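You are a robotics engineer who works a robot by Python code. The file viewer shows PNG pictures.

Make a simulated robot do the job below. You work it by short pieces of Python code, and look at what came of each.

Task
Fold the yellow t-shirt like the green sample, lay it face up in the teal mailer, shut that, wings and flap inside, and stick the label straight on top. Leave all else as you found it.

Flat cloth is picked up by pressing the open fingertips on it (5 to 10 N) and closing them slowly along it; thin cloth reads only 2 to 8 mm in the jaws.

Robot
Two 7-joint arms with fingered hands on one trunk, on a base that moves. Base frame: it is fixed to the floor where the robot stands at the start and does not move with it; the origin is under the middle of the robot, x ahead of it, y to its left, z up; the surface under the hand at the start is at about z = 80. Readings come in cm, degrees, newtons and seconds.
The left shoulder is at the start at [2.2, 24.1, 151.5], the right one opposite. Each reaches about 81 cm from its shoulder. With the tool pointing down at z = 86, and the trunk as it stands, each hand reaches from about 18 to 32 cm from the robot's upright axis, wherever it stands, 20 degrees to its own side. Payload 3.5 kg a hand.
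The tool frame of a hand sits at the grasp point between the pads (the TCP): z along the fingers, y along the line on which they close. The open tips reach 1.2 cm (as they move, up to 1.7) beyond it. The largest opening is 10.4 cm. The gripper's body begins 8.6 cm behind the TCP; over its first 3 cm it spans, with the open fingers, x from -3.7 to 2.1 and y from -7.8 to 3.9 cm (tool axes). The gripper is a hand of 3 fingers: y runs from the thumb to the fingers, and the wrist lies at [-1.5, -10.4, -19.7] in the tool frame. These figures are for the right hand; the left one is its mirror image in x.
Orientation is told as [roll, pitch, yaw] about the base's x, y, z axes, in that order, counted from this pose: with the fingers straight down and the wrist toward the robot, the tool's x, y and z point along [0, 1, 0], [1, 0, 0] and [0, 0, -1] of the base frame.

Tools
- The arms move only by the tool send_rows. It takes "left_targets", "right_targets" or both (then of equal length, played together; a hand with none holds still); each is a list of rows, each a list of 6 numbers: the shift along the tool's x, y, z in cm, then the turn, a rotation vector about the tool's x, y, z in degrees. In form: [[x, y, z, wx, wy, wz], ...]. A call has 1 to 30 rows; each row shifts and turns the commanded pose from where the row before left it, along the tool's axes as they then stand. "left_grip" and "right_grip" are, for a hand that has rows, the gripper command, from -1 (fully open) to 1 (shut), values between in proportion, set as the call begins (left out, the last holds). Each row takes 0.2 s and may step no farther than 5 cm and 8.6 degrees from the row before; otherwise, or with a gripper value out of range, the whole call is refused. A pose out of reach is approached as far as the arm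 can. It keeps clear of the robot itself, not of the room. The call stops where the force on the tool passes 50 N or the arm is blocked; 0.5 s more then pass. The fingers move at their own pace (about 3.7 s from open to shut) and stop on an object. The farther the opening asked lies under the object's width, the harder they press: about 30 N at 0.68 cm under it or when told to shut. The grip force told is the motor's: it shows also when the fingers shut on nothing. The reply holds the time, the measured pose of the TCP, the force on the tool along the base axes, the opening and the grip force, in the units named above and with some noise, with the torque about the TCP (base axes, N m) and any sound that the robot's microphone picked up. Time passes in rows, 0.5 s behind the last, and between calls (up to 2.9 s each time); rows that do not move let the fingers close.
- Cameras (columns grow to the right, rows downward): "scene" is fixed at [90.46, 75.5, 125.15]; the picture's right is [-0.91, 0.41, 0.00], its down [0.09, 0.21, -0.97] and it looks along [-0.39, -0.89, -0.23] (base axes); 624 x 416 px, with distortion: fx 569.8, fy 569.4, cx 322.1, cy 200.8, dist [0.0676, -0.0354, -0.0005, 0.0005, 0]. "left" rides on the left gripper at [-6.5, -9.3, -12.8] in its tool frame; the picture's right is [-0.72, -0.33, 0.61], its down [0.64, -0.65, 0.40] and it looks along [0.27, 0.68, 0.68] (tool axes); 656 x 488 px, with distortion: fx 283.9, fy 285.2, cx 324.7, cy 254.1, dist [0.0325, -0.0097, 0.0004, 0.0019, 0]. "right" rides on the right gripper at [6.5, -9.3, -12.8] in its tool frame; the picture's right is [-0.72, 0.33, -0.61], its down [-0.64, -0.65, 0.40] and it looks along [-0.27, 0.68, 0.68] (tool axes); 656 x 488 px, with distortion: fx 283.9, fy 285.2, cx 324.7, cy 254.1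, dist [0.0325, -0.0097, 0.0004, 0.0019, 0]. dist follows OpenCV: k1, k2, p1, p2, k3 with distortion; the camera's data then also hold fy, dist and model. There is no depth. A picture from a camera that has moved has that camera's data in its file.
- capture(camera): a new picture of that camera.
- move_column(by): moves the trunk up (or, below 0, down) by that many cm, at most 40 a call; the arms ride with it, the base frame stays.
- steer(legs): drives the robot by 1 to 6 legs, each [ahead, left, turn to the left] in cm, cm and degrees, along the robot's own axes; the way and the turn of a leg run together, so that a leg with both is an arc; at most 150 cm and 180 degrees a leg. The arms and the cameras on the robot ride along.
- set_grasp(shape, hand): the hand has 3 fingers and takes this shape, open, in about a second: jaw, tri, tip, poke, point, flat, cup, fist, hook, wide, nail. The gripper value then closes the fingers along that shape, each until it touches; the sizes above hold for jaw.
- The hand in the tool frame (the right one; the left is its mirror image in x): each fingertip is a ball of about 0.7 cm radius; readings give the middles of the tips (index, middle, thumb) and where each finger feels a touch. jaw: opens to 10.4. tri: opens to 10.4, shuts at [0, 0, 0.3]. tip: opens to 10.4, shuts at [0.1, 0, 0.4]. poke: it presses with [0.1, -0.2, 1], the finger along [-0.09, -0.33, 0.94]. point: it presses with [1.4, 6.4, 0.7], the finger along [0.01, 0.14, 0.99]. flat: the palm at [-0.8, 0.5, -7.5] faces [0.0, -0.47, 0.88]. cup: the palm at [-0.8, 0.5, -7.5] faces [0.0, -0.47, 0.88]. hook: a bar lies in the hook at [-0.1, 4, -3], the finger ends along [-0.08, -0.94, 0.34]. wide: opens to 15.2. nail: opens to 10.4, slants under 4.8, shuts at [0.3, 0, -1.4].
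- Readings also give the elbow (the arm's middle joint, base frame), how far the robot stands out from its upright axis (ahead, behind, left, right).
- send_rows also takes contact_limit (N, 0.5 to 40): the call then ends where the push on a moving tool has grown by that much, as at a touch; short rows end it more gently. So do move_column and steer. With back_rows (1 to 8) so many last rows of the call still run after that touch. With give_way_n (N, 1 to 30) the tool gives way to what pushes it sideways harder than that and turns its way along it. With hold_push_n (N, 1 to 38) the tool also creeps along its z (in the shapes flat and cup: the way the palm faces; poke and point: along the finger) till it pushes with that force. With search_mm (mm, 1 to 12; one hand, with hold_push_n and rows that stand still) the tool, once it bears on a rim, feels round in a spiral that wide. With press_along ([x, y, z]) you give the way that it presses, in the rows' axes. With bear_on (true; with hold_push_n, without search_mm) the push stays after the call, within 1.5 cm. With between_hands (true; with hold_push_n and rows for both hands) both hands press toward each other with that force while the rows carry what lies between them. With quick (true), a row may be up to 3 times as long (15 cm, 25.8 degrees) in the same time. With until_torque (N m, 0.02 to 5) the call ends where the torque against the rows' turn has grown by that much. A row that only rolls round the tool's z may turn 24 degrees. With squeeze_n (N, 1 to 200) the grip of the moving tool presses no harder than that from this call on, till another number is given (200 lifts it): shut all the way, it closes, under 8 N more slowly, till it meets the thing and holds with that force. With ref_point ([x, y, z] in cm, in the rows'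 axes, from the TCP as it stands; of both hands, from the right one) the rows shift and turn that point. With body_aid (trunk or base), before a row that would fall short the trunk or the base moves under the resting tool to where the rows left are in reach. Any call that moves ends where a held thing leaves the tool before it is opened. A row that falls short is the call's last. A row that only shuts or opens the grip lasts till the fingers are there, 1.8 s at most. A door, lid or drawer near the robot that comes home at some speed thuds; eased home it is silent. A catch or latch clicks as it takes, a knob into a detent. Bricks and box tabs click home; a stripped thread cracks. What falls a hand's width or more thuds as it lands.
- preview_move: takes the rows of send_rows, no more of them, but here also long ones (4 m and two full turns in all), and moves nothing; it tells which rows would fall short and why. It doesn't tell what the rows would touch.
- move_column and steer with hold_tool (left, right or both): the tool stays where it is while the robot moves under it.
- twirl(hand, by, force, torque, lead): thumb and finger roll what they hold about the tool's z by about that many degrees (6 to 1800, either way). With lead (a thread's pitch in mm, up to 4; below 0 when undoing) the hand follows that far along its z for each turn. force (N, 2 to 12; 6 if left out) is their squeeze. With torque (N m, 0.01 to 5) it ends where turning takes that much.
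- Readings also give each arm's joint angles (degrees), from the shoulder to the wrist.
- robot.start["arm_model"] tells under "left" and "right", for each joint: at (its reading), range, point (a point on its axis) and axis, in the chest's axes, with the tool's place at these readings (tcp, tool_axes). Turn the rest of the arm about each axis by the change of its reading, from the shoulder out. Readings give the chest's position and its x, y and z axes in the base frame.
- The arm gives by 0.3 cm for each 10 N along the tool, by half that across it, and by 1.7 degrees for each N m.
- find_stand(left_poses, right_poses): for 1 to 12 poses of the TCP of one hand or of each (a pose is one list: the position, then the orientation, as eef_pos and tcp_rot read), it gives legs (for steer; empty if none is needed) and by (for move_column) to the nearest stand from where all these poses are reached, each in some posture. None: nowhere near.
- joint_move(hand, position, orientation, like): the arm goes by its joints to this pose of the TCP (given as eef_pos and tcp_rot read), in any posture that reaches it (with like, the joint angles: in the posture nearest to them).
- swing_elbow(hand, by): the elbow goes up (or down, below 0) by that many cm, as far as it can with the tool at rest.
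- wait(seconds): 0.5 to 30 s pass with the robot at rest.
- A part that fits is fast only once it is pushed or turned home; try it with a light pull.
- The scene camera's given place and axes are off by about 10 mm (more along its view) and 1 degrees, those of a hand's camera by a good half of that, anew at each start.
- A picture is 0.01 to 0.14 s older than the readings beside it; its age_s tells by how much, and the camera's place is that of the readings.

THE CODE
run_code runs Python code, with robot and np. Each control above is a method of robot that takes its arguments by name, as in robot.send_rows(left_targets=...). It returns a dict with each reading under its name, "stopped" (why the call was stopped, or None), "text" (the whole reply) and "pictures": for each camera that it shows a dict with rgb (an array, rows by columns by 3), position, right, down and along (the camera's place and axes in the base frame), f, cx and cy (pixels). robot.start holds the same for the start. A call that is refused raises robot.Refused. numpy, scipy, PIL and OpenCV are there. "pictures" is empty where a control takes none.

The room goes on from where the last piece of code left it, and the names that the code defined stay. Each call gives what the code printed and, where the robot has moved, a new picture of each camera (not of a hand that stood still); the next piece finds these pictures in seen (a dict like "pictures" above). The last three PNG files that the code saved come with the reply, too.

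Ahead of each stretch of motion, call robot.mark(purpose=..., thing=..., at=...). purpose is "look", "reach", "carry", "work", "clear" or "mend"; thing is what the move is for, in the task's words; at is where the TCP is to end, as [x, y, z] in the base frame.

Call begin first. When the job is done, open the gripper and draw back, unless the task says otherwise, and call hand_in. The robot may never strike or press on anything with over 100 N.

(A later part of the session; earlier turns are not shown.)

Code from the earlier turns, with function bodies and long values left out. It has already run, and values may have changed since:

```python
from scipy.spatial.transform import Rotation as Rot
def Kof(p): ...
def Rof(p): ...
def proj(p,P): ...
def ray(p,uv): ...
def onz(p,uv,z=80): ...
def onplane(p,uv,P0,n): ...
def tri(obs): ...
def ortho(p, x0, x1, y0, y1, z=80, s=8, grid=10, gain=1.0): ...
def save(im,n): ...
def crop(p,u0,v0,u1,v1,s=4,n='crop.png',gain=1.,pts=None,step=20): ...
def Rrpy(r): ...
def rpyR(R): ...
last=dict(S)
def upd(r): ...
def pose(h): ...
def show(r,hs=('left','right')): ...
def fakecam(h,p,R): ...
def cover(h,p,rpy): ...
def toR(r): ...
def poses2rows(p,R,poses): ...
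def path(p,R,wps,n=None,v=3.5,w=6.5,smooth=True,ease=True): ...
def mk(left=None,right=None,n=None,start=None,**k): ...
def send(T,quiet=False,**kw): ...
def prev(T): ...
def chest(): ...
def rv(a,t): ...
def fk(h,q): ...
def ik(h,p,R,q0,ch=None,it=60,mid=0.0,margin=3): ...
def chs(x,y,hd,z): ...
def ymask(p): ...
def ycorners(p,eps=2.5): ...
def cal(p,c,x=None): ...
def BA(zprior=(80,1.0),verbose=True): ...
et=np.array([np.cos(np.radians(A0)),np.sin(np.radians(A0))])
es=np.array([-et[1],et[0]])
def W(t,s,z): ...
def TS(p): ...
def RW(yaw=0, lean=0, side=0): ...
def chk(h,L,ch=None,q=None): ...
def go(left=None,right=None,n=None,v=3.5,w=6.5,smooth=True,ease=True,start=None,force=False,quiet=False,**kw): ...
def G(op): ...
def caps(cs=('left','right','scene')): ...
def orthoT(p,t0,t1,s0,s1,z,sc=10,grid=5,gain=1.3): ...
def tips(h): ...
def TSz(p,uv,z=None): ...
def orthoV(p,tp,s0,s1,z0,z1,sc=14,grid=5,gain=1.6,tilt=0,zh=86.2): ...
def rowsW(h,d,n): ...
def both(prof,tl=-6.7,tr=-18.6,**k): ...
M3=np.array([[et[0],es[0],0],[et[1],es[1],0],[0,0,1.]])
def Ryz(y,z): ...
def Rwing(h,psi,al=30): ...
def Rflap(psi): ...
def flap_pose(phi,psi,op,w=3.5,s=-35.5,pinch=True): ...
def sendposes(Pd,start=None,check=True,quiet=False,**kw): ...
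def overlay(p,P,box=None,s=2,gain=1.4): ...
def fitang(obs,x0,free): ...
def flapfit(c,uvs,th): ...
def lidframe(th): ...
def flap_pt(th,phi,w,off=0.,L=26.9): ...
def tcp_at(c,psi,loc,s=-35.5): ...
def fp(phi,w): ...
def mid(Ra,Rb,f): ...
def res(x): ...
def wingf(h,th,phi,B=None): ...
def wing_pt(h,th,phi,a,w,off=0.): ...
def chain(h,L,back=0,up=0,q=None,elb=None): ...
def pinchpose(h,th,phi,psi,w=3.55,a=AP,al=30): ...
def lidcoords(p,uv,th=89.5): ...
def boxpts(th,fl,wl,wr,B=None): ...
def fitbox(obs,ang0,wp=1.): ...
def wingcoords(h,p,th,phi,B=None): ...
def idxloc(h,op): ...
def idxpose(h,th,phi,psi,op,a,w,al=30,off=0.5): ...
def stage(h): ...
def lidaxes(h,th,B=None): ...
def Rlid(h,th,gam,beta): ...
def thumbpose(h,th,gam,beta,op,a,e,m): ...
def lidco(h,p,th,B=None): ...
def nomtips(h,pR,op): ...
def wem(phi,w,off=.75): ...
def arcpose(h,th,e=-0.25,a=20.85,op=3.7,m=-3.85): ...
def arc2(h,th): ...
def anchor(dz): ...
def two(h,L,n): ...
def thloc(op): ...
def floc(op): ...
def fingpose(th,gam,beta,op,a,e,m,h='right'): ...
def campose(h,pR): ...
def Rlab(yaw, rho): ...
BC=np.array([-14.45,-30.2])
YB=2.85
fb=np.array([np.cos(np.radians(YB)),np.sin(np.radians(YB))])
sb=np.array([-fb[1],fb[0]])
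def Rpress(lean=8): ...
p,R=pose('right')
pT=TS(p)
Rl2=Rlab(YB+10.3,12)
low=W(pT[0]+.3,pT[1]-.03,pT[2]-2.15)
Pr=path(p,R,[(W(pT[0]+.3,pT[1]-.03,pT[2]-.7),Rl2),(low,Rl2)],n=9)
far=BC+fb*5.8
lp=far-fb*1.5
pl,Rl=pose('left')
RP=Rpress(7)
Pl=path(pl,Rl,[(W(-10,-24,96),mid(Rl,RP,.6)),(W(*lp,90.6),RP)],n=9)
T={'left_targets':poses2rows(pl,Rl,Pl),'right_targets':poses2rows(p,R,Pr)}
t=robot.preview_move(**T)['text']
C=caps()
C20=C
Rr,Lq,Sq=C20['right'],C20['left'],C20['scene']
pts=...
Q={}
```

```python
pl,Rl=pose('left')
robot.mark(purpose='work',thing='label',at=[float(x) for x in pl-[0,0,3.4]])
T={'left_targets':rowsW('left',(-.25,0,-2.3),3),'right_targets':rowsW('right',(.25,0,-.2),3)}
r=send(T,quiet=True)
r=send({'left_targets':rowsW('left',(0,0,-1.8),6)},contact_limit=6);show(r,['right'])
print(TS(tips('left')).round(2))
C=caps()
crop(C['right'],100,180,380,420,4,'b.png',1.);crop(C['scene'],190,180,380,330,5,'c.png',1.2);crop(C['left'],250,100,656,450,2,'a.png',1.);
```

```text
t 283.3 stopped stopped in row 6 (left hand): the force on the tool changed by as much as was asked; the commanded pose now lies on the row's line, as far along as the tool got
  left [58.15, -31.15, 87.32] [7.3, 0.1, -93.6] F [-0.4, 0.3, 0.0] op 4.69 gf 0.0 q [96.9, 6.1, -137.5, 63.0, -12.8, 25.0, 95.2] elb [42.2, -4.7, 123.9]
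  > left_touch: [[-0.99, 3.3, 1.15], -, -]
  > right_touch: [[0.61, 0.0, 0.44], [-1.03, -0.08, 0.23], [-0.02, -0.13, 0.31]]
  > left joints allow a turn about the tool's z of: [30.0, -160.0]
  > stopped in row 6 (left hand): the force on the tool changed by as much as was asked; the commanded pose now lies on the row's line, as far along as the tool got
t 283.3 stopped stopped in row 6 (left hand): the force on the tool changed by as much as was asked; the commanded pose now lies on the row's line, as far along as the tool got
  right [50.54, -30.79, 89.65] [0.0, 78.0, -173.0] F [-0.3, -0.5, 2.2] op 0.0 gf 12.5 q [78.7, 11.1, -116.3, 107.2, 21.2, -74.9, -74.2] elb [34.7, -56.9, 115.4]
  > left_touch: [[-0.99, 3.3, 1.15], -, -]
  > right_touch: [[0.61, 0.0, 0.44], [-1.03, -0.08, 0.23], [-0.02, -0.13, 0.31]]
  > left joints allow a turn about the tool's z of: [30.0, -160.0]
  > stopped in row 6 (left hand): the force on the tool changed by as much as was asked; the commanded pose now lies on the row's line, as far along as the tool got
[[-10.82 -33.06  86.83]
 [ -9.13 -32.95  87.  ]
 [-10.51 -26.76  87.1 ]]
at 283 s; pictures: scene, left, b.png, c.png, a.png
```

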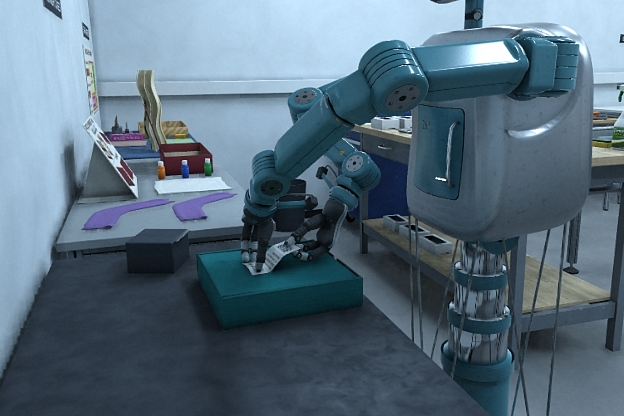

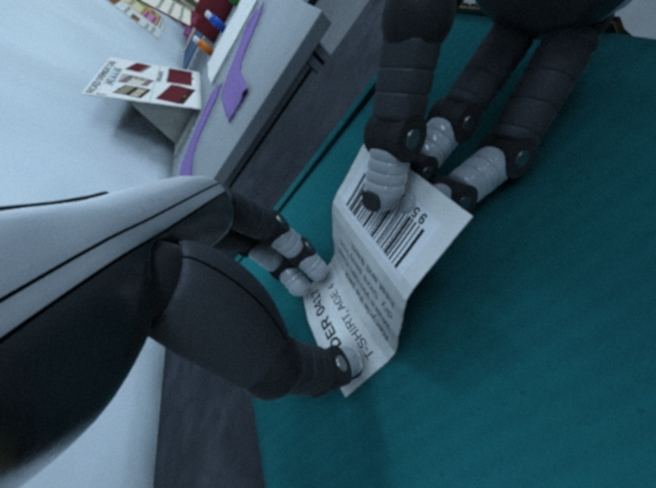

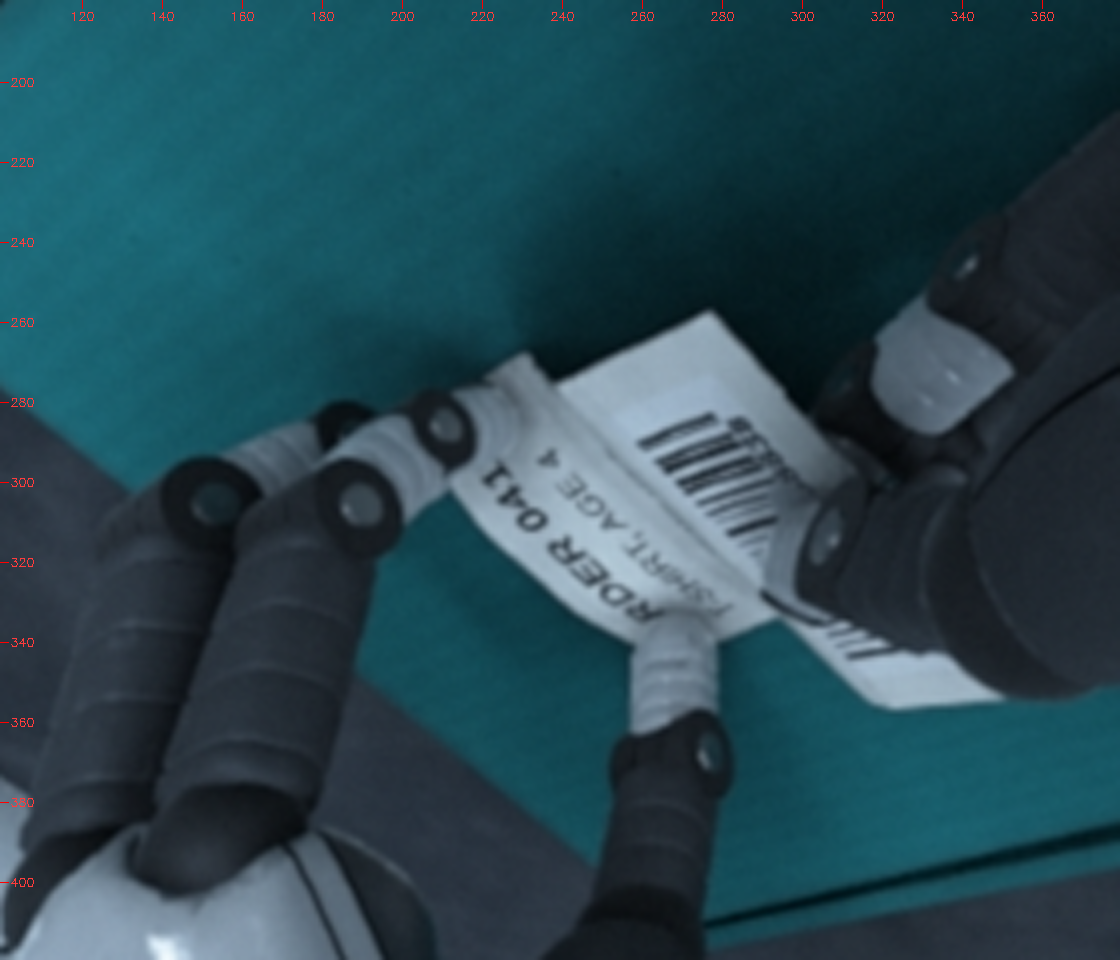

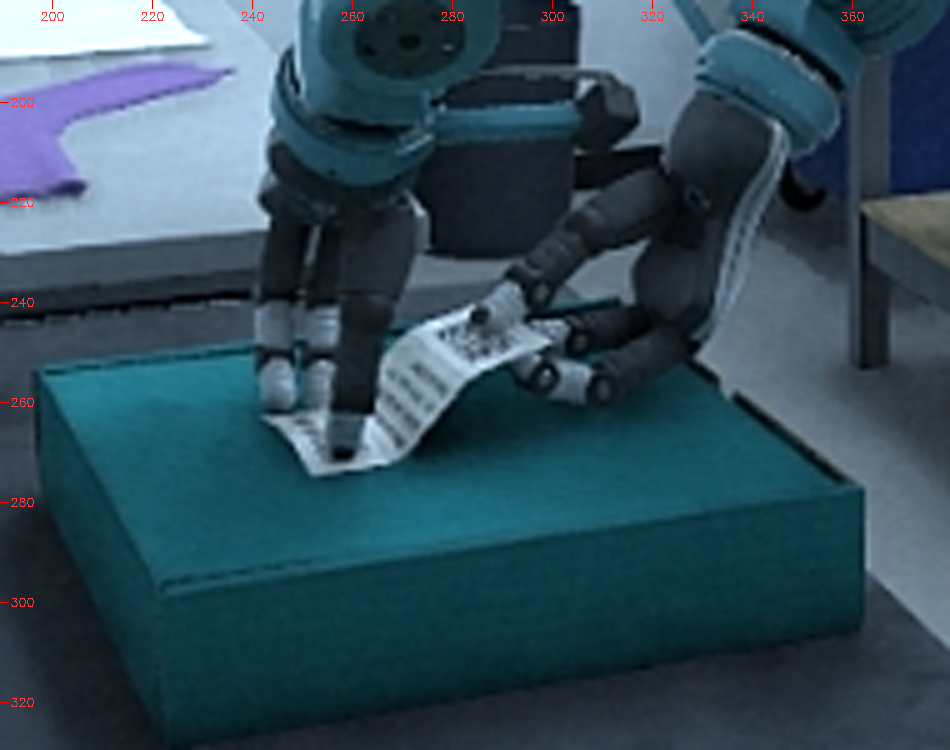

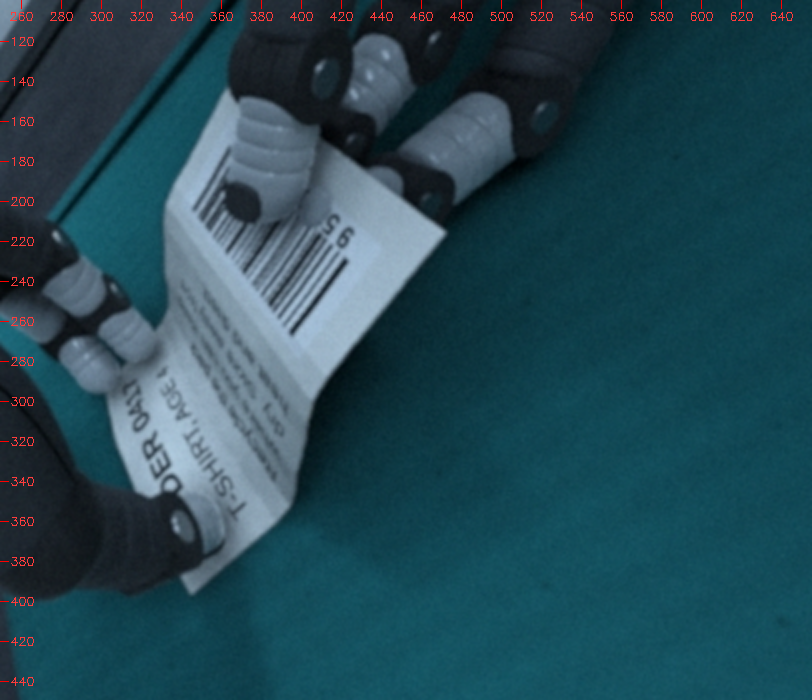

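```python
r=send({'left_targets':[[0,0,0,0,0,0]]*4},hold_push_n=5,bear_on=True)
print(TS(tips('left')).round(2))
p,R=pose('right');pT=TS(p);print(pT)
def lay(mu,rho):
    m,rr=np.radians([mu,rho]);return np.array([-3.8*np.cos(m)-2.95*np.cos(rr),3.8*np.sin(m)+2.95*np.sin(rr)])
mu0=np.degrees(np.arcsin((pT[2]-86.17-2.95*np.sin(np.radians(12)))/3.8));d0=lay(mu0,12);print(mu0,pT[0]-d0[0])
Pr=[]
for f in(.1,.25,.42,.6,.77,.91,1):
    rho=12+23*f;d=lay(mu0+(5-mu0)*f,rho)-d0
    # keep the label's own axis (9.2 deg right of the hand's) in the box's vertical plane
    Rn=Rot.from_rotvec(np.r_[sb[0]*et+sb[1]*es,0]*23*f,degrees=True).as_matrix()@R
    Pr.append((W(*(pT[:2]+fb*d[0]),pT[2]+d[1]),Rn))
print(TS(Pr[-1][0]).round(2),(M3.T@Pr[-1][1][:,2]).round(2))
robot.mark(purpose='work',thing='label',at=[float(x) for x in Pr[-1][0]])
r=sendposes({'right':Pr});show(r,['left'])
C=caps()
crop(C['scene'],190,180,380,330,5,'c.png',1.2);crop(C['left'],250,100,656,450,2,'a.png',1.);
```

```text
t 284.2 stopped None
  left [58.18, -31.15, 87.28] [7.3, -0.1, -93.6] F [-1.1, 0.1, 5.5] op 4.72 gf 0.1 q [96.7, 6.2, -137.3, 62.7, -12.8, 25.2, 95.0] elb [42.2, -4.7, 123.8]
  > left_mean force: [-1.18, 0.02, 4.13]
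  > left_still pressing with: 5
  > left_touch: [[-0.98, 3.2, 1.26], -, [-0.39, -3.54, 1.22]]
  > right_mean force: [0.52, -0.17, 1.69]
  > right_touch: [[0.59, 0.0, 0.53], [-1.17, -0.08, 0.34], [0.07, -0.11, 0.35]]
  > left joints allow a turn about the tool's z of: [30.0, -160.0]
[[-10.79 -33.06  86.8 ]
 [ -9.1  -32.95  86.97]
 [-10.48 -26.76  87.05]]
[-18.01853868 -30.43400013  89.63      ]
48.51430967328159 -12.61575794834016
[-18.82 -30.47  88.19] [ 0.79  0.22 -0.57]
t 286.1 stopped None
  right [49.78, -30.72, 88.2] [-7.3, 55.4, -179.9] F [0.3, 0.1, 3.8] op 0.0 gf 12.0 q [82.4, 12.8, -108.9, 100.8, 53.2, -65.6, -91.6] elb [35.2, -57.7, 117.6]
  > left_still pressing with: 5
  > left_touch: [[-1.04, 3.38, 1.21], -, [-0.41, -3.55, 1.2]]
  > right_touch: [[0.55, 0.0, 0.36], [-1.07, 0.02, 0.26], [-0.01, -0.12, 0.46]]
  > right joints allow a turn about the tool's z of: [150.0, -130.0]
t 286.1 stopped None
  left [58.15, -31.2, 87.27] [7.3, 0.0, -93.6] F [-0.3, -0.8, 3.1] op 4.72 gf 0.1 q [96.7, 6.1, -137.4, 62.8, -12.7, 25.1, 95.1] elb [42.2, -4.7, 123.8]
  > left_still pressing with: 5
  > left_touch: [[-1.04, 3.38, 1.21], -, [-0.41, -3.55, 1.2]]
  > right_touch: [[0.55, 0.0, 0.36], [-1.07, 0.02, 0.26], [-0.01, -0.12, 0.46]]
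  > right joints allow a turn about the tool's z of: [150.0, -130.0]
at 286 s; pictures: scene, right, c.png, a.png
```

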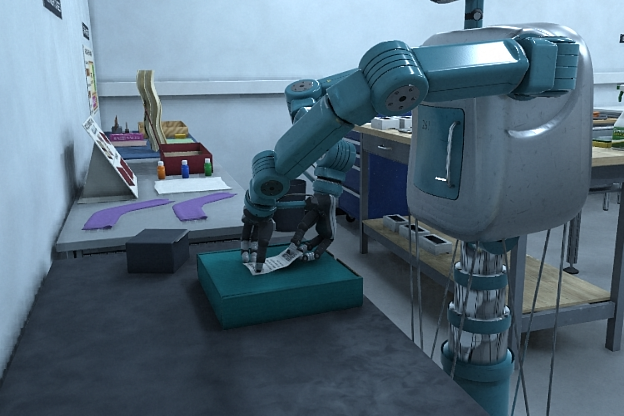

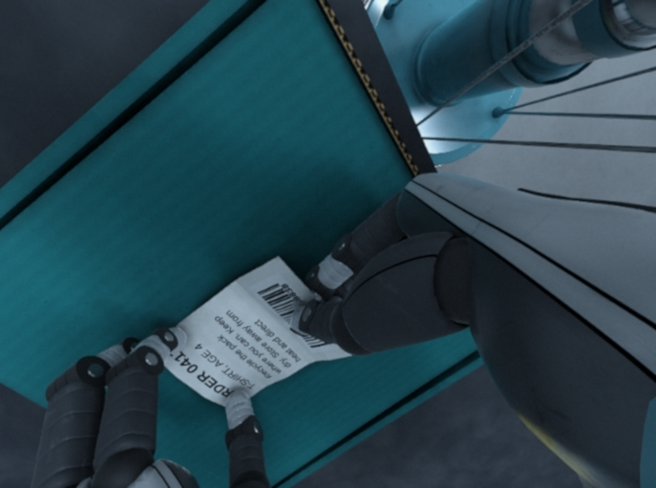

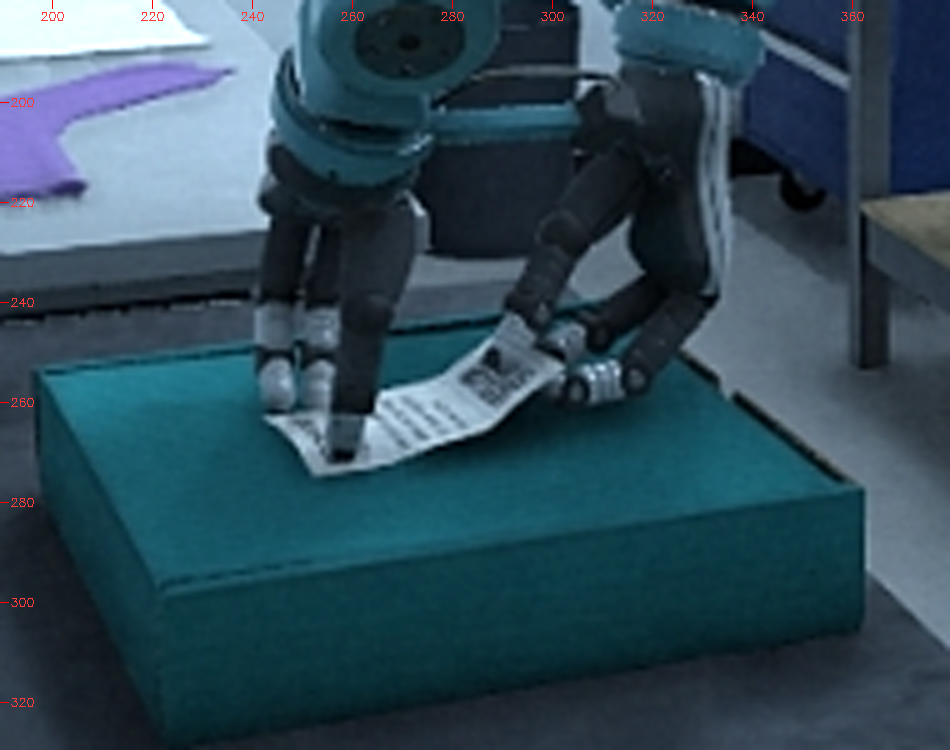

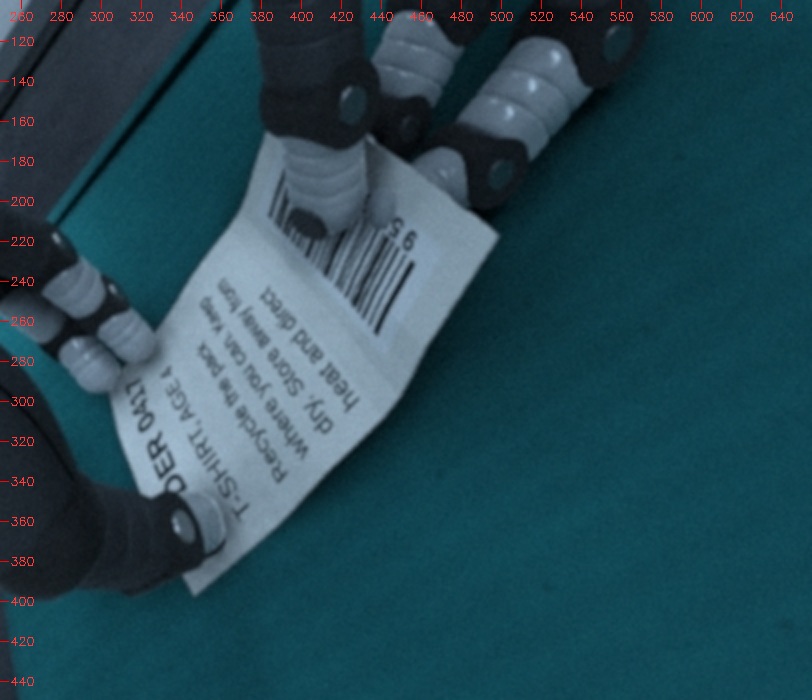

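```python
p,R=pose('right');pT=TS(p)
op=[(p+R@np.array([0,-d,0]),R) for d in(.15,.4,.7,.9)]
p1=op[-1][0];t1=TS(p1)
br=(W(-23.9,-38,t1[2]+.35),R)
Pr=op+path(p1,R,[(W(t1[0]-3.4,t1[1]-.6,t1[2]+.15),R),(W(-23.5,-34,t1[2]+.4),R),br],n=8)
robot.mark(purpose='clear',thing='label',at=[float(x) for x in br[0]])
r=sendposes({'right':Pr},right_grip=G(1.8))
if not r['stopped']:
    robot.mark(purpose='work',thing='teal mailer, held at its front edge',at=[float(x) for x in br[0]-[0,0,1]])
    r=send({'right_targets':rowsW('right',(0,0,-2.0),7)},contact_limit=7)
show(r,['left'])
C=caps()
crop(C['scene'],190,180,380,330,5,'c.png',1.2);crop(C['left'],250,100,656,450,2,'a.png',1.);
```

```text
t 289.0 stopped None
  right [43.9, -37.71, 89.32] [-6.8, 55.1, -179.5] F [-0.8, 0.9, 3.4] op 1.99 gf 0.2 q [84.0, 27.5, -112.4, 121.2, 46.8, -68.8, -85.8] elb [32.5, -65.0, 118.7]
  > left_still pressing with: 5
  > left_touch: [[-0.94, 3.28, 1.18], -, -]
  > right joints allow a turn about the tool's z of: [170.0, -110.0]
t 290.5 stopped stopped in row 5 (right hand): the force on the tool changed by as much as was asked; the commanded pose now lies on the row's line, as far along as the tool got
  right [43.84, -37.75, 88.58] [-6.8, 54.9, -179.5] F [-0.3, -1.5, 3.5] op 1.93 gf 0.1 q [83.2, 27.3, -112.8, 120.3, 46.1, -68.1, -86.0] elb [32.5, -64.9, 118.2]
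  > left_still pressing with: 5
  > left_touch: [[-0.98, 3.18, 1.27], -, -]
  > right_touch: [-, [-1.13, 4.37, -1.41], -]
  > right joints allow a turn about the tool's z of: [180.0, -110.0]
  > stopped in row 5 (right hand): the force on the tool changed by as much as was asked; the commanded pose now lies on the row's line, as far along as the tool got
t 290.5 stopped stopped in row 5 (right hand): the force on the tool changed by as much as was asked; the commanded pose now lies on the row's line, as far along as the tool got
  left [58.15, -31.17, 87.23] [7.3, -0.2, -93.6] F [-1.5, 1.2, 5.3] op 4.69 gf 0.0 q [96.4, 6.3, -137.1, 62.7, -12.8, 25.2, 94.7] elb [42.2, -4.6, 123.7]
  > left_still pressing with: 5
  > left_touch: [[-0.98, 3.18, 1.27], -, -]
  > right_touch: [-, [-1.13, 4.37, -1.41], -]
  > right joints allow a turn about the tool's z of: [180.0, -110.0]
  > stopped in row 5 (right hand): the force on the tool changed by as much as was asked; the commanded pose now lies on the row's line, as far along as the tool got
at 291 s; pictures: scene, right, c.png, a.png
```

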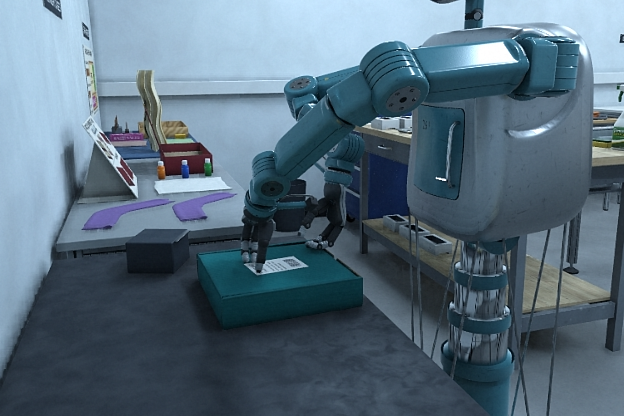

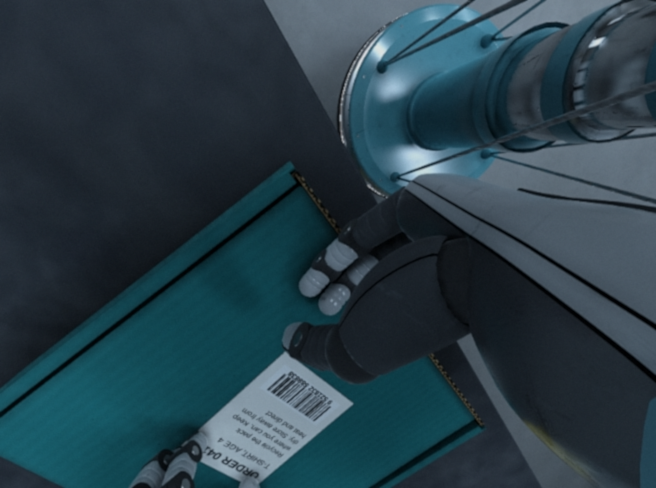

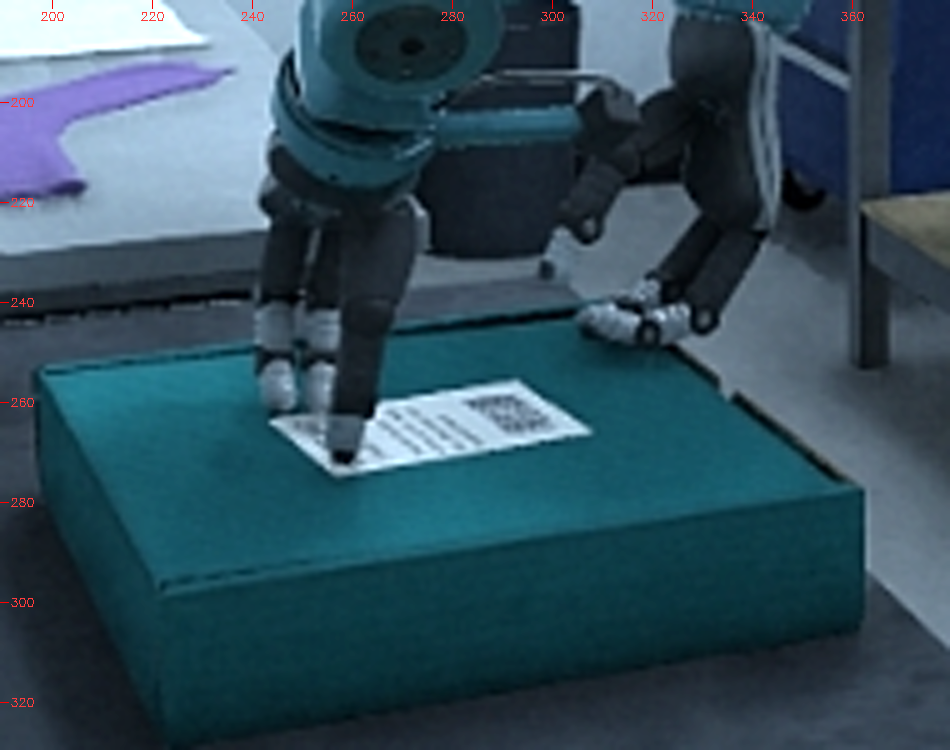

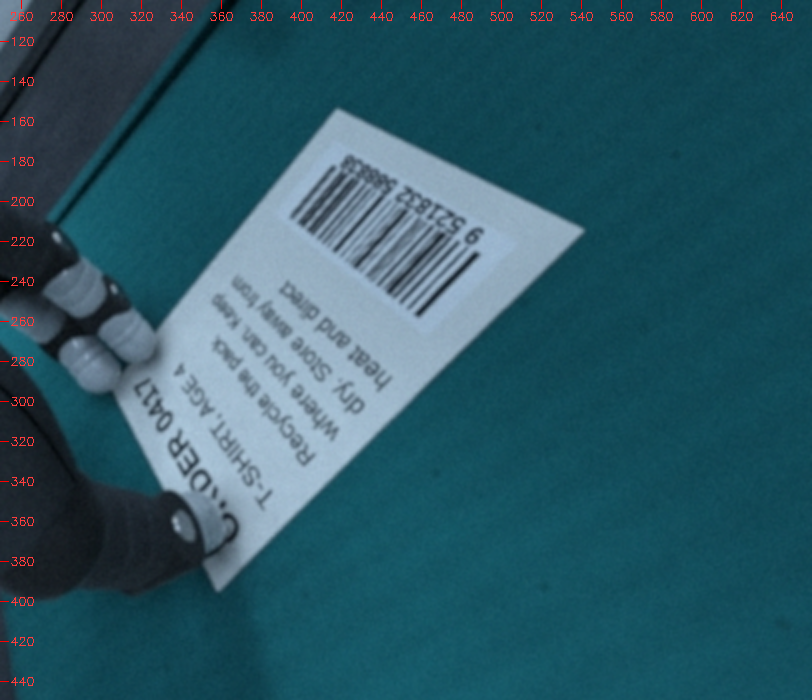

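```python
C21=C;Rr,Lq,Sq=C['right'],C['left'],C['scene']
crop(Rr,150,320,400,488,4,'b.png',1.3)
pts={'farL':[(Lq,(358.3,395.5)),(Sq,(256.5,275))],'nearL':[(Lq,(542,214.3)),(Sq,(308,266.3)),(Rr,(353,402))],'nearR':[(Lq,(418,153)),(Sq,(293,255.3)),(Rr,(286,351))]}
Q={}
for k,ob in pts.items():
    X,e=tri(ob);Q[k]=TS(X);print(k,Q[k].round(2),e)
print(TSz(Sq,[(243.3,263.7)],86.15))
for a,b in(('nearR','nearL'),):
    d=Q[b]-Q[a];print(a,b,np.linalg.norm(d).round(2),(np.degrees(np.arctan2(d[1],d[0]))-90).round(1),'dz',d[2].round(2))
for a,b in(('nearL','farL'),):
    d=Q[b]-Q[a];print(a,b,np.linalg.norm(d).round(2),(np.degrees(np.arctan2(d[1],d[0]))).round(1),'dz',d[2].round(2))
save(np.hstack([orthoT(Rr,-32,2,-48,-12,86.05,16),orthoT(Lq,-32,2,-48,-12,86.05,16)]),'a.png')
```

```text
farL [ -9.81 -25.47  86.13] [0.05, 0.05]
nearL [-21.19 -27.43  85.88] [0.06, 0.21, 0.15]
nearR [-19.98 -34.91  86.06] [0.03, 0.19, 0.18]
[[-8.6, -33.2]]
nearR nearL 7.58 9.2 dz -0.18
nearL farL 11.54 9.8 dz 0.25
at 291 s; pictures: b.png, a.png
```

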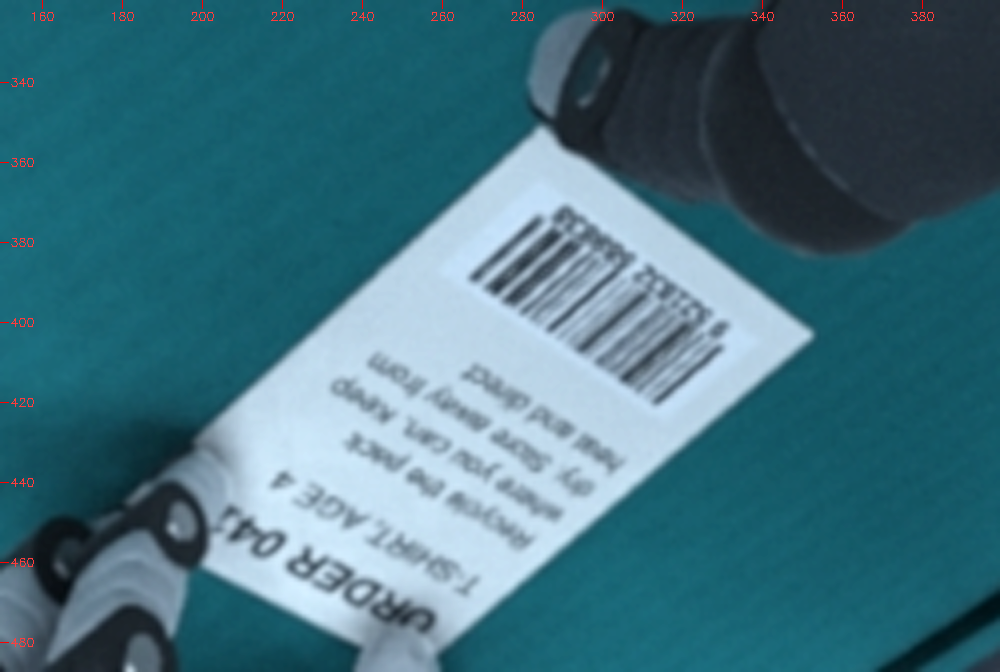

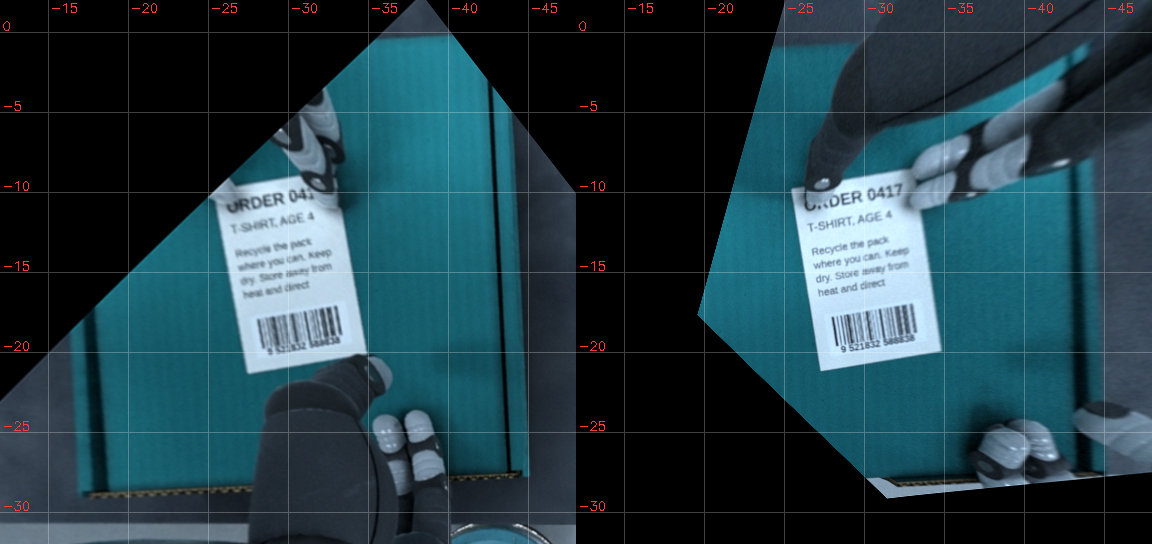

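```python
r=send({'right_targets':rowsW('right',(0,0,-.55),2)})
pl,Rl=pose('left');ix=tips('left')[0]
def about(c,rv_):
    Rm=Rot.from_rotvec(rv_,degrees=True).as_matrix();return c+Rm@(pl-c),Rm@Rl
ax=np.r_[fb[0]*et+fb[1]*es,0]
def lp2(roll,yaw):
    Rm=(Rot.from_rotvec([0,0,yaw],degrees=True)*Rot.from_rotvec(-ax*roll,degrees=True)).as_matrix();return ix+Rm@(pl-ix),Rm@Rl
Pl=[lp2(1.3,0),lp2(2.6,0),lp2(2.6,0)]+[lp2(2.6,-y) for y in(.8,2.2,3.8,5.4,6.6,7.0)]
tl=np.array(last['left_fingertips'])
for k in(1,-1): print(TS(Pl[k][0]+tl@Pl[k][1].T).round(2).tolist())
robot.mark(purpose='mend',thing='label',at=[float(x) for x in Pl[-1][0]])
r=sendposes({'left':Pl},hold_push_n=4);show(r,['right'])
print(TS(tips('left')).round(2))
C=caps()
crop(C['scene'],190,180,380,330,5,'c.png',1.2)
save(np.hstack([orthoT(C['right'],-32,2,-48,-12,86.05,16),orthoT(C['left'],-32,2,-48,-12,86.05,16)]),'a.png')
```

```text
t 291.4 stopped None
  right [43.72, -37.68, 88.37] [-7.2, 54.4, -179.6] F [-2.1, -2.7, 14.4] op 1.89 gf 0.0 q [83.0, 27.4, -112.8, 120.0, 46.4, -67.6, -86.5] elb [32.4, -64.9, 118.1]
  > left_still pressing with: 5
  > left_touch: [[-1.04, 3.18, 1.18], -, -]
  > right_touch: [-, [-1.08, 4.03, -1.38], -]
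  > right joints allow a turn about the tool's z of: [180.0, -110.0]
[[-10.88, -33.03, 86.76], [-9.14, -32.95, 86.93], [-10.57, -26.81, 86.63]]
[[-10.88, -33.03, 86.76], [-9.14, -33.16, 86.93], [-9.81, -26.89, 86.63]]
t 293.7 stopped None
  left [58.39, -31.23, 87.31] [7.2, -2.4, -100.5] F [-1.2, 0.3, 1.5] op 4.76 gf 0.1 q [92.5, 7.0, -132.0, 55.7, -13.7, 34.5, 86.6] elb [42.0, -4.4, 121.8]
  > left_touch: [-, -, [-0.29, -3.64, 1.19]]
  > right_touch: [-, [-1.1, 4.33, -1.33], -]
  > left joints allow a turn about the tool's z of: [20.0, -170.0]
t 293.7 stopped None
  right [43.89, -37.68, 88.53] [-7.3, 54.4, -179.6] F [-0.2, -3.8, 19.0] op 1.93 gf 0.0 q [83.3, 27.4, -112.6, 119.9, 47.0, -67.5, -86.9] elb [32.4, -64.9, 118.3]
  > left_touch: [-, -, [-0.29, -3.64, 1.19]]
  > right_touch: [-, [-1.1, 4.33, -1.33], -]
  > left joints allow a turn about the tool's z of: [20.0, -170.0]
[[-10.99 -33.02  86.96]
 [ -9.25 -33.15  87.12]
 [ -9.75 -26.86  86.93]]
at 294 s; pictures: scene, left, c.png, a.png
```

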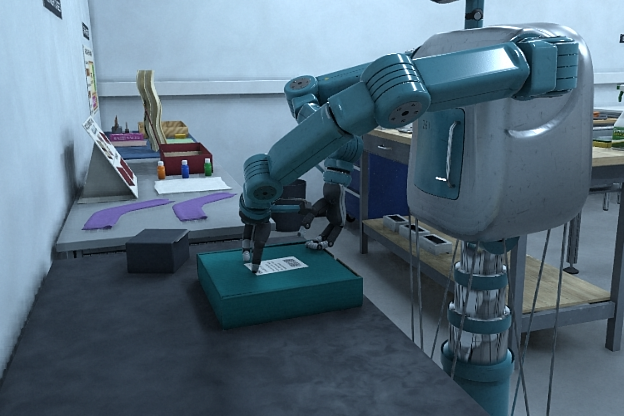

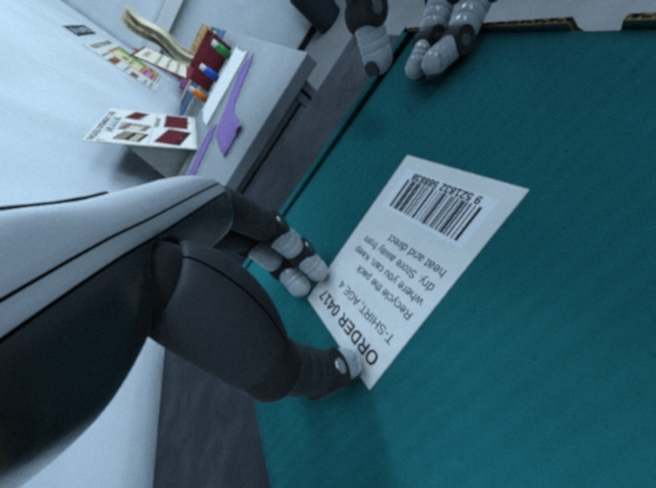

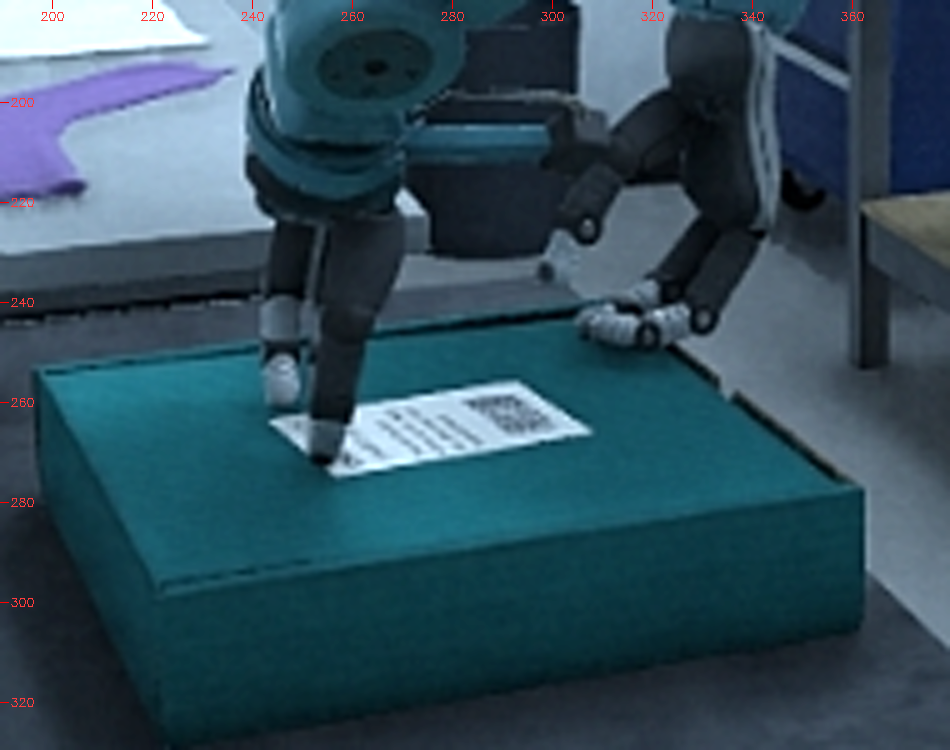

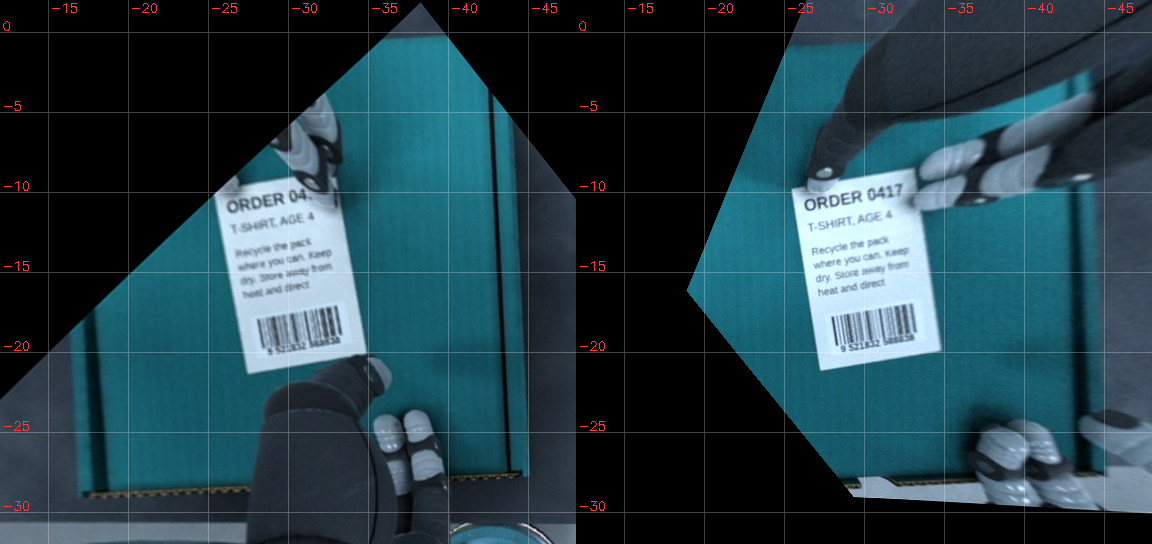

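```python
pl,Rl=pose('left')
ax=np.r_[fb[0]*et+fb[1]*es,0]
Rn=Rot.from_rotvec(ax*4,degrees=True).as_matrix()@Rpress(5)
il=np.array([-0.6,3.05,0.45])
def ixpose(t,s,z,R=Rn): return W(t,s,z)-R@il,R
hv=ixpose(-18.5,-35.6,87.3)
print(TS(hv[0]+np.array(last['left_fingertips'])@Rn.T).round(2))
Pl=path(pl,Rl,[(pl+np.r_[-et*1.0,1.3],mid(Rl,Rn,.2)),(hv[0]+np.r_[et*1.2,1.0],Rn),hv],n=7)
p,R=pose('right');Pr=[(p+[0,0,.25*min(1,(k+1)/2)],R) for k in range(7)]
robot.mark(purpose='mend',thing='label',at=[float(x) for x in ixpose(-18.7,-34.0,86.7)[0]])
r=sendposes({'left':Pl,'right':Pr})
if not r['stopped']:
    r=send({'left_targets':rowsW('left',(0,0,-1.2),6)},contact_limit=3.5)
    print(TS(tips('left')).round(2))
C=caps()
save(np.hstack([orthoT(C['right'],-32,2,-48,-12,86.05,16),orthoT(C['left'],-32,2,-48,-12,86.05,16)]),'a.png')
```

```text
[[-18.54 -35.6   87.35]
 [-16.8  -35.52  87.44]
 [-18.07 -29.36  87.98]]
t 296.2 stopped None
  left [50.37, -32.88, 87.83] [5.0, 4.1, -93.5] F [-1.1, -0.5, -0.2] op 4.72 gf 0.1 q [104.2, 3.8, -140.2, 82.8, -33.1, 13.5, 123.8] elb [42.0, -5.8, 127.8]
  right [43.92, -37.7, 88.6] [-7.1, 54.6, -179.6] F [0.0, -3.1, 12.2] op 1.99 gf 0.1 q [83.2, 27.3, -112.7, 120.0, 46.7, -67.7, -86.5] elb [32.4, -64.9, 118.3]
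  > right_touch: [-, [-1.07, 4.28, -1.38], -]
  > left joints allow a turn about the tool's z of: [70.0, -10.0]
  > right joints allow a turn about the tool's z of: [180.0, -110.0]
t 297.8 stopped stopped in row 6 (left hand): the force on the tool changed by as much as was asked; the commanded pose now lies on the row's line, as far along as the tool got
  left [50.39, -32.85, 87.25] [5.0, 4.0, -93.5] F [0.9, 0.1, 0.5] op 4.72 gf 0.0 q [103.3, 3.8, -140.2, 82.1, -33.1, 13.3, 123.3] elb [42.0, -5.8, 127.3]
  > left_touch: [[-0.94, 3.21, 1.26], -, -]
  > right_touch: [-, [-1.1, 4.56, -1.38], -]
  > left joints allow a turn about the tool's z of: [60.0, -10.0]
  > stopped in row 6 (left hand): the force on the tool changed by as much as was asked; the commanded pose now lies on the row's line, as far along as the tool got
[[-18.42 -35.52  86.58]
 [-16.67 -35.45  86.68]
 [-18.11 -29.41  87.19]]
at 298 s; pictures: scene, left, a.png
```

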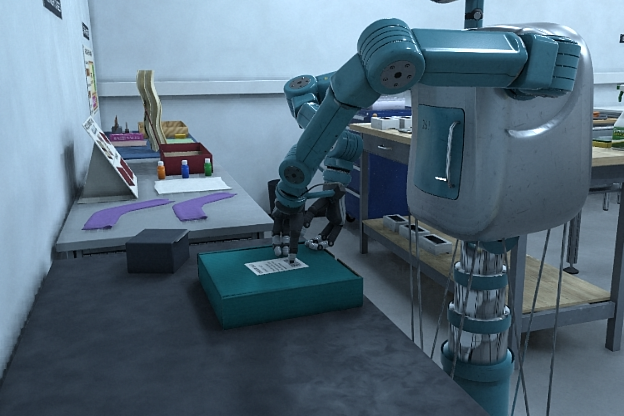

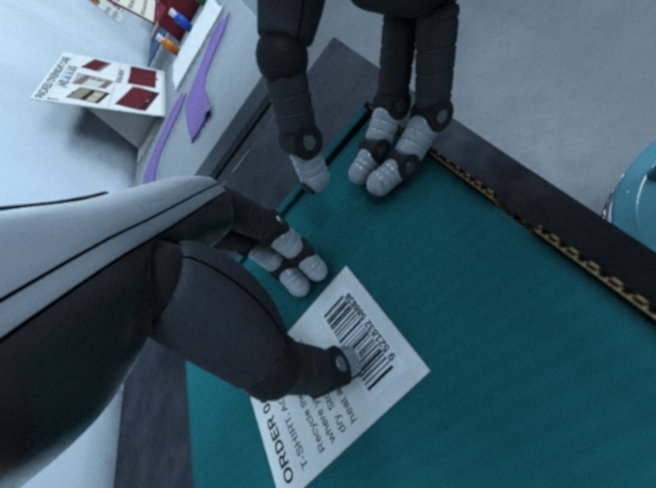

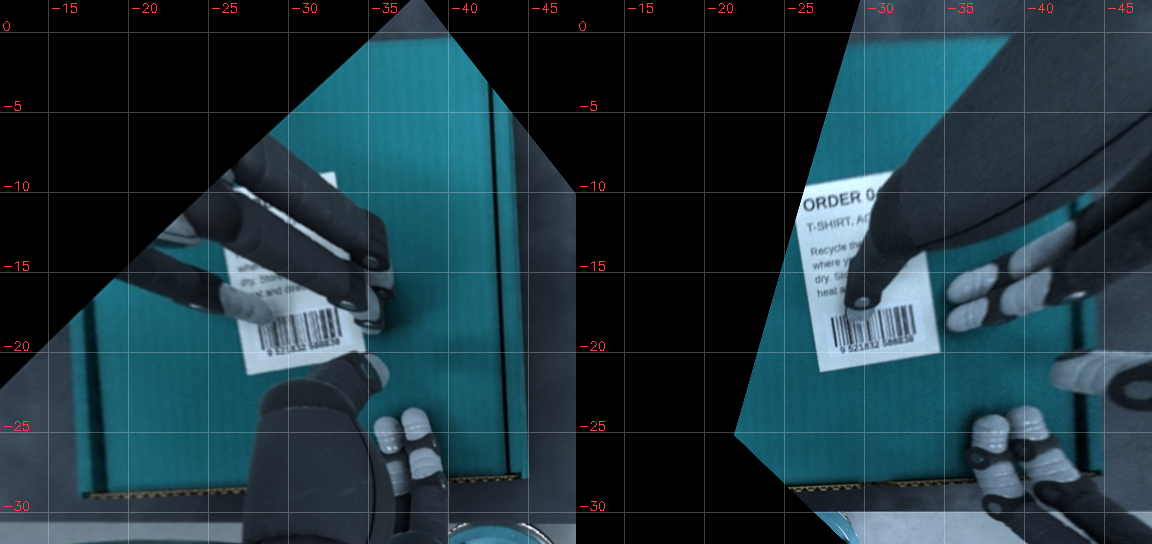

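```python
rows=rowsW('left',(0,0.15,-.12),1)+rowsW('left',(-0.15,1.45,0),6)
r=send({'left_targets':rows});show(r,['right'])
print(TS(tips('left')).round(2))
C=caps()
crop(C['scene'],220,220,340,300,8,'c.png',1.2)
save(np.hstack([orthoT(C['right'],-32,2,-48,-12,86.05,16),orthoT(C['left'],-32,2,-48,-12,86.05,16)]),'a.png')
```

```text
t 299.7 stopped None
  left [50.43, -31.49, 87.27] [5.2, 3.7, -93.4] F [1.0, -2.9, 3.8] op 4.79 gf 0.0 q [103.6, 6.3, -140.3, 84.3, -33.5, 12.5, 122.0] elb [42.1, -4.5, 127.4]
  > left_touch: [[-1.0, 3.36, 1.18], -, -]
  > right_touch: [-, [-1.11, 4.5, -1.55], -]
  > left joints allow a turn about the tool's z of: [70.0, 0.0]
t 299.7 stopped None
  right [43.95, -37.68, 88.61] [-7.3, 54.5, -179.8] F [0.0, 0.5, 1.3] op 1.96 gf 0.0 q [83.2, 27.3, -112.6, 120.0, 46.7, -67.7, -86.5] elb [32.5, -64.9, 118.3]
  > left_touch: [[-1.0, 3.36, 1.18], -, -]
  > right_touch: [-, [-1.11, 4.5, -1.55], -]
  > left joints allow a turn about the tool's z of: [70.0, 0.0]
[[-18.46 -34.37  86.53]
 [-16.77 -34.09  86.72]
 [-18.22 -28.06  87.2 ]]
at 300 s; pictures: scene, left, c.png, a.png
```

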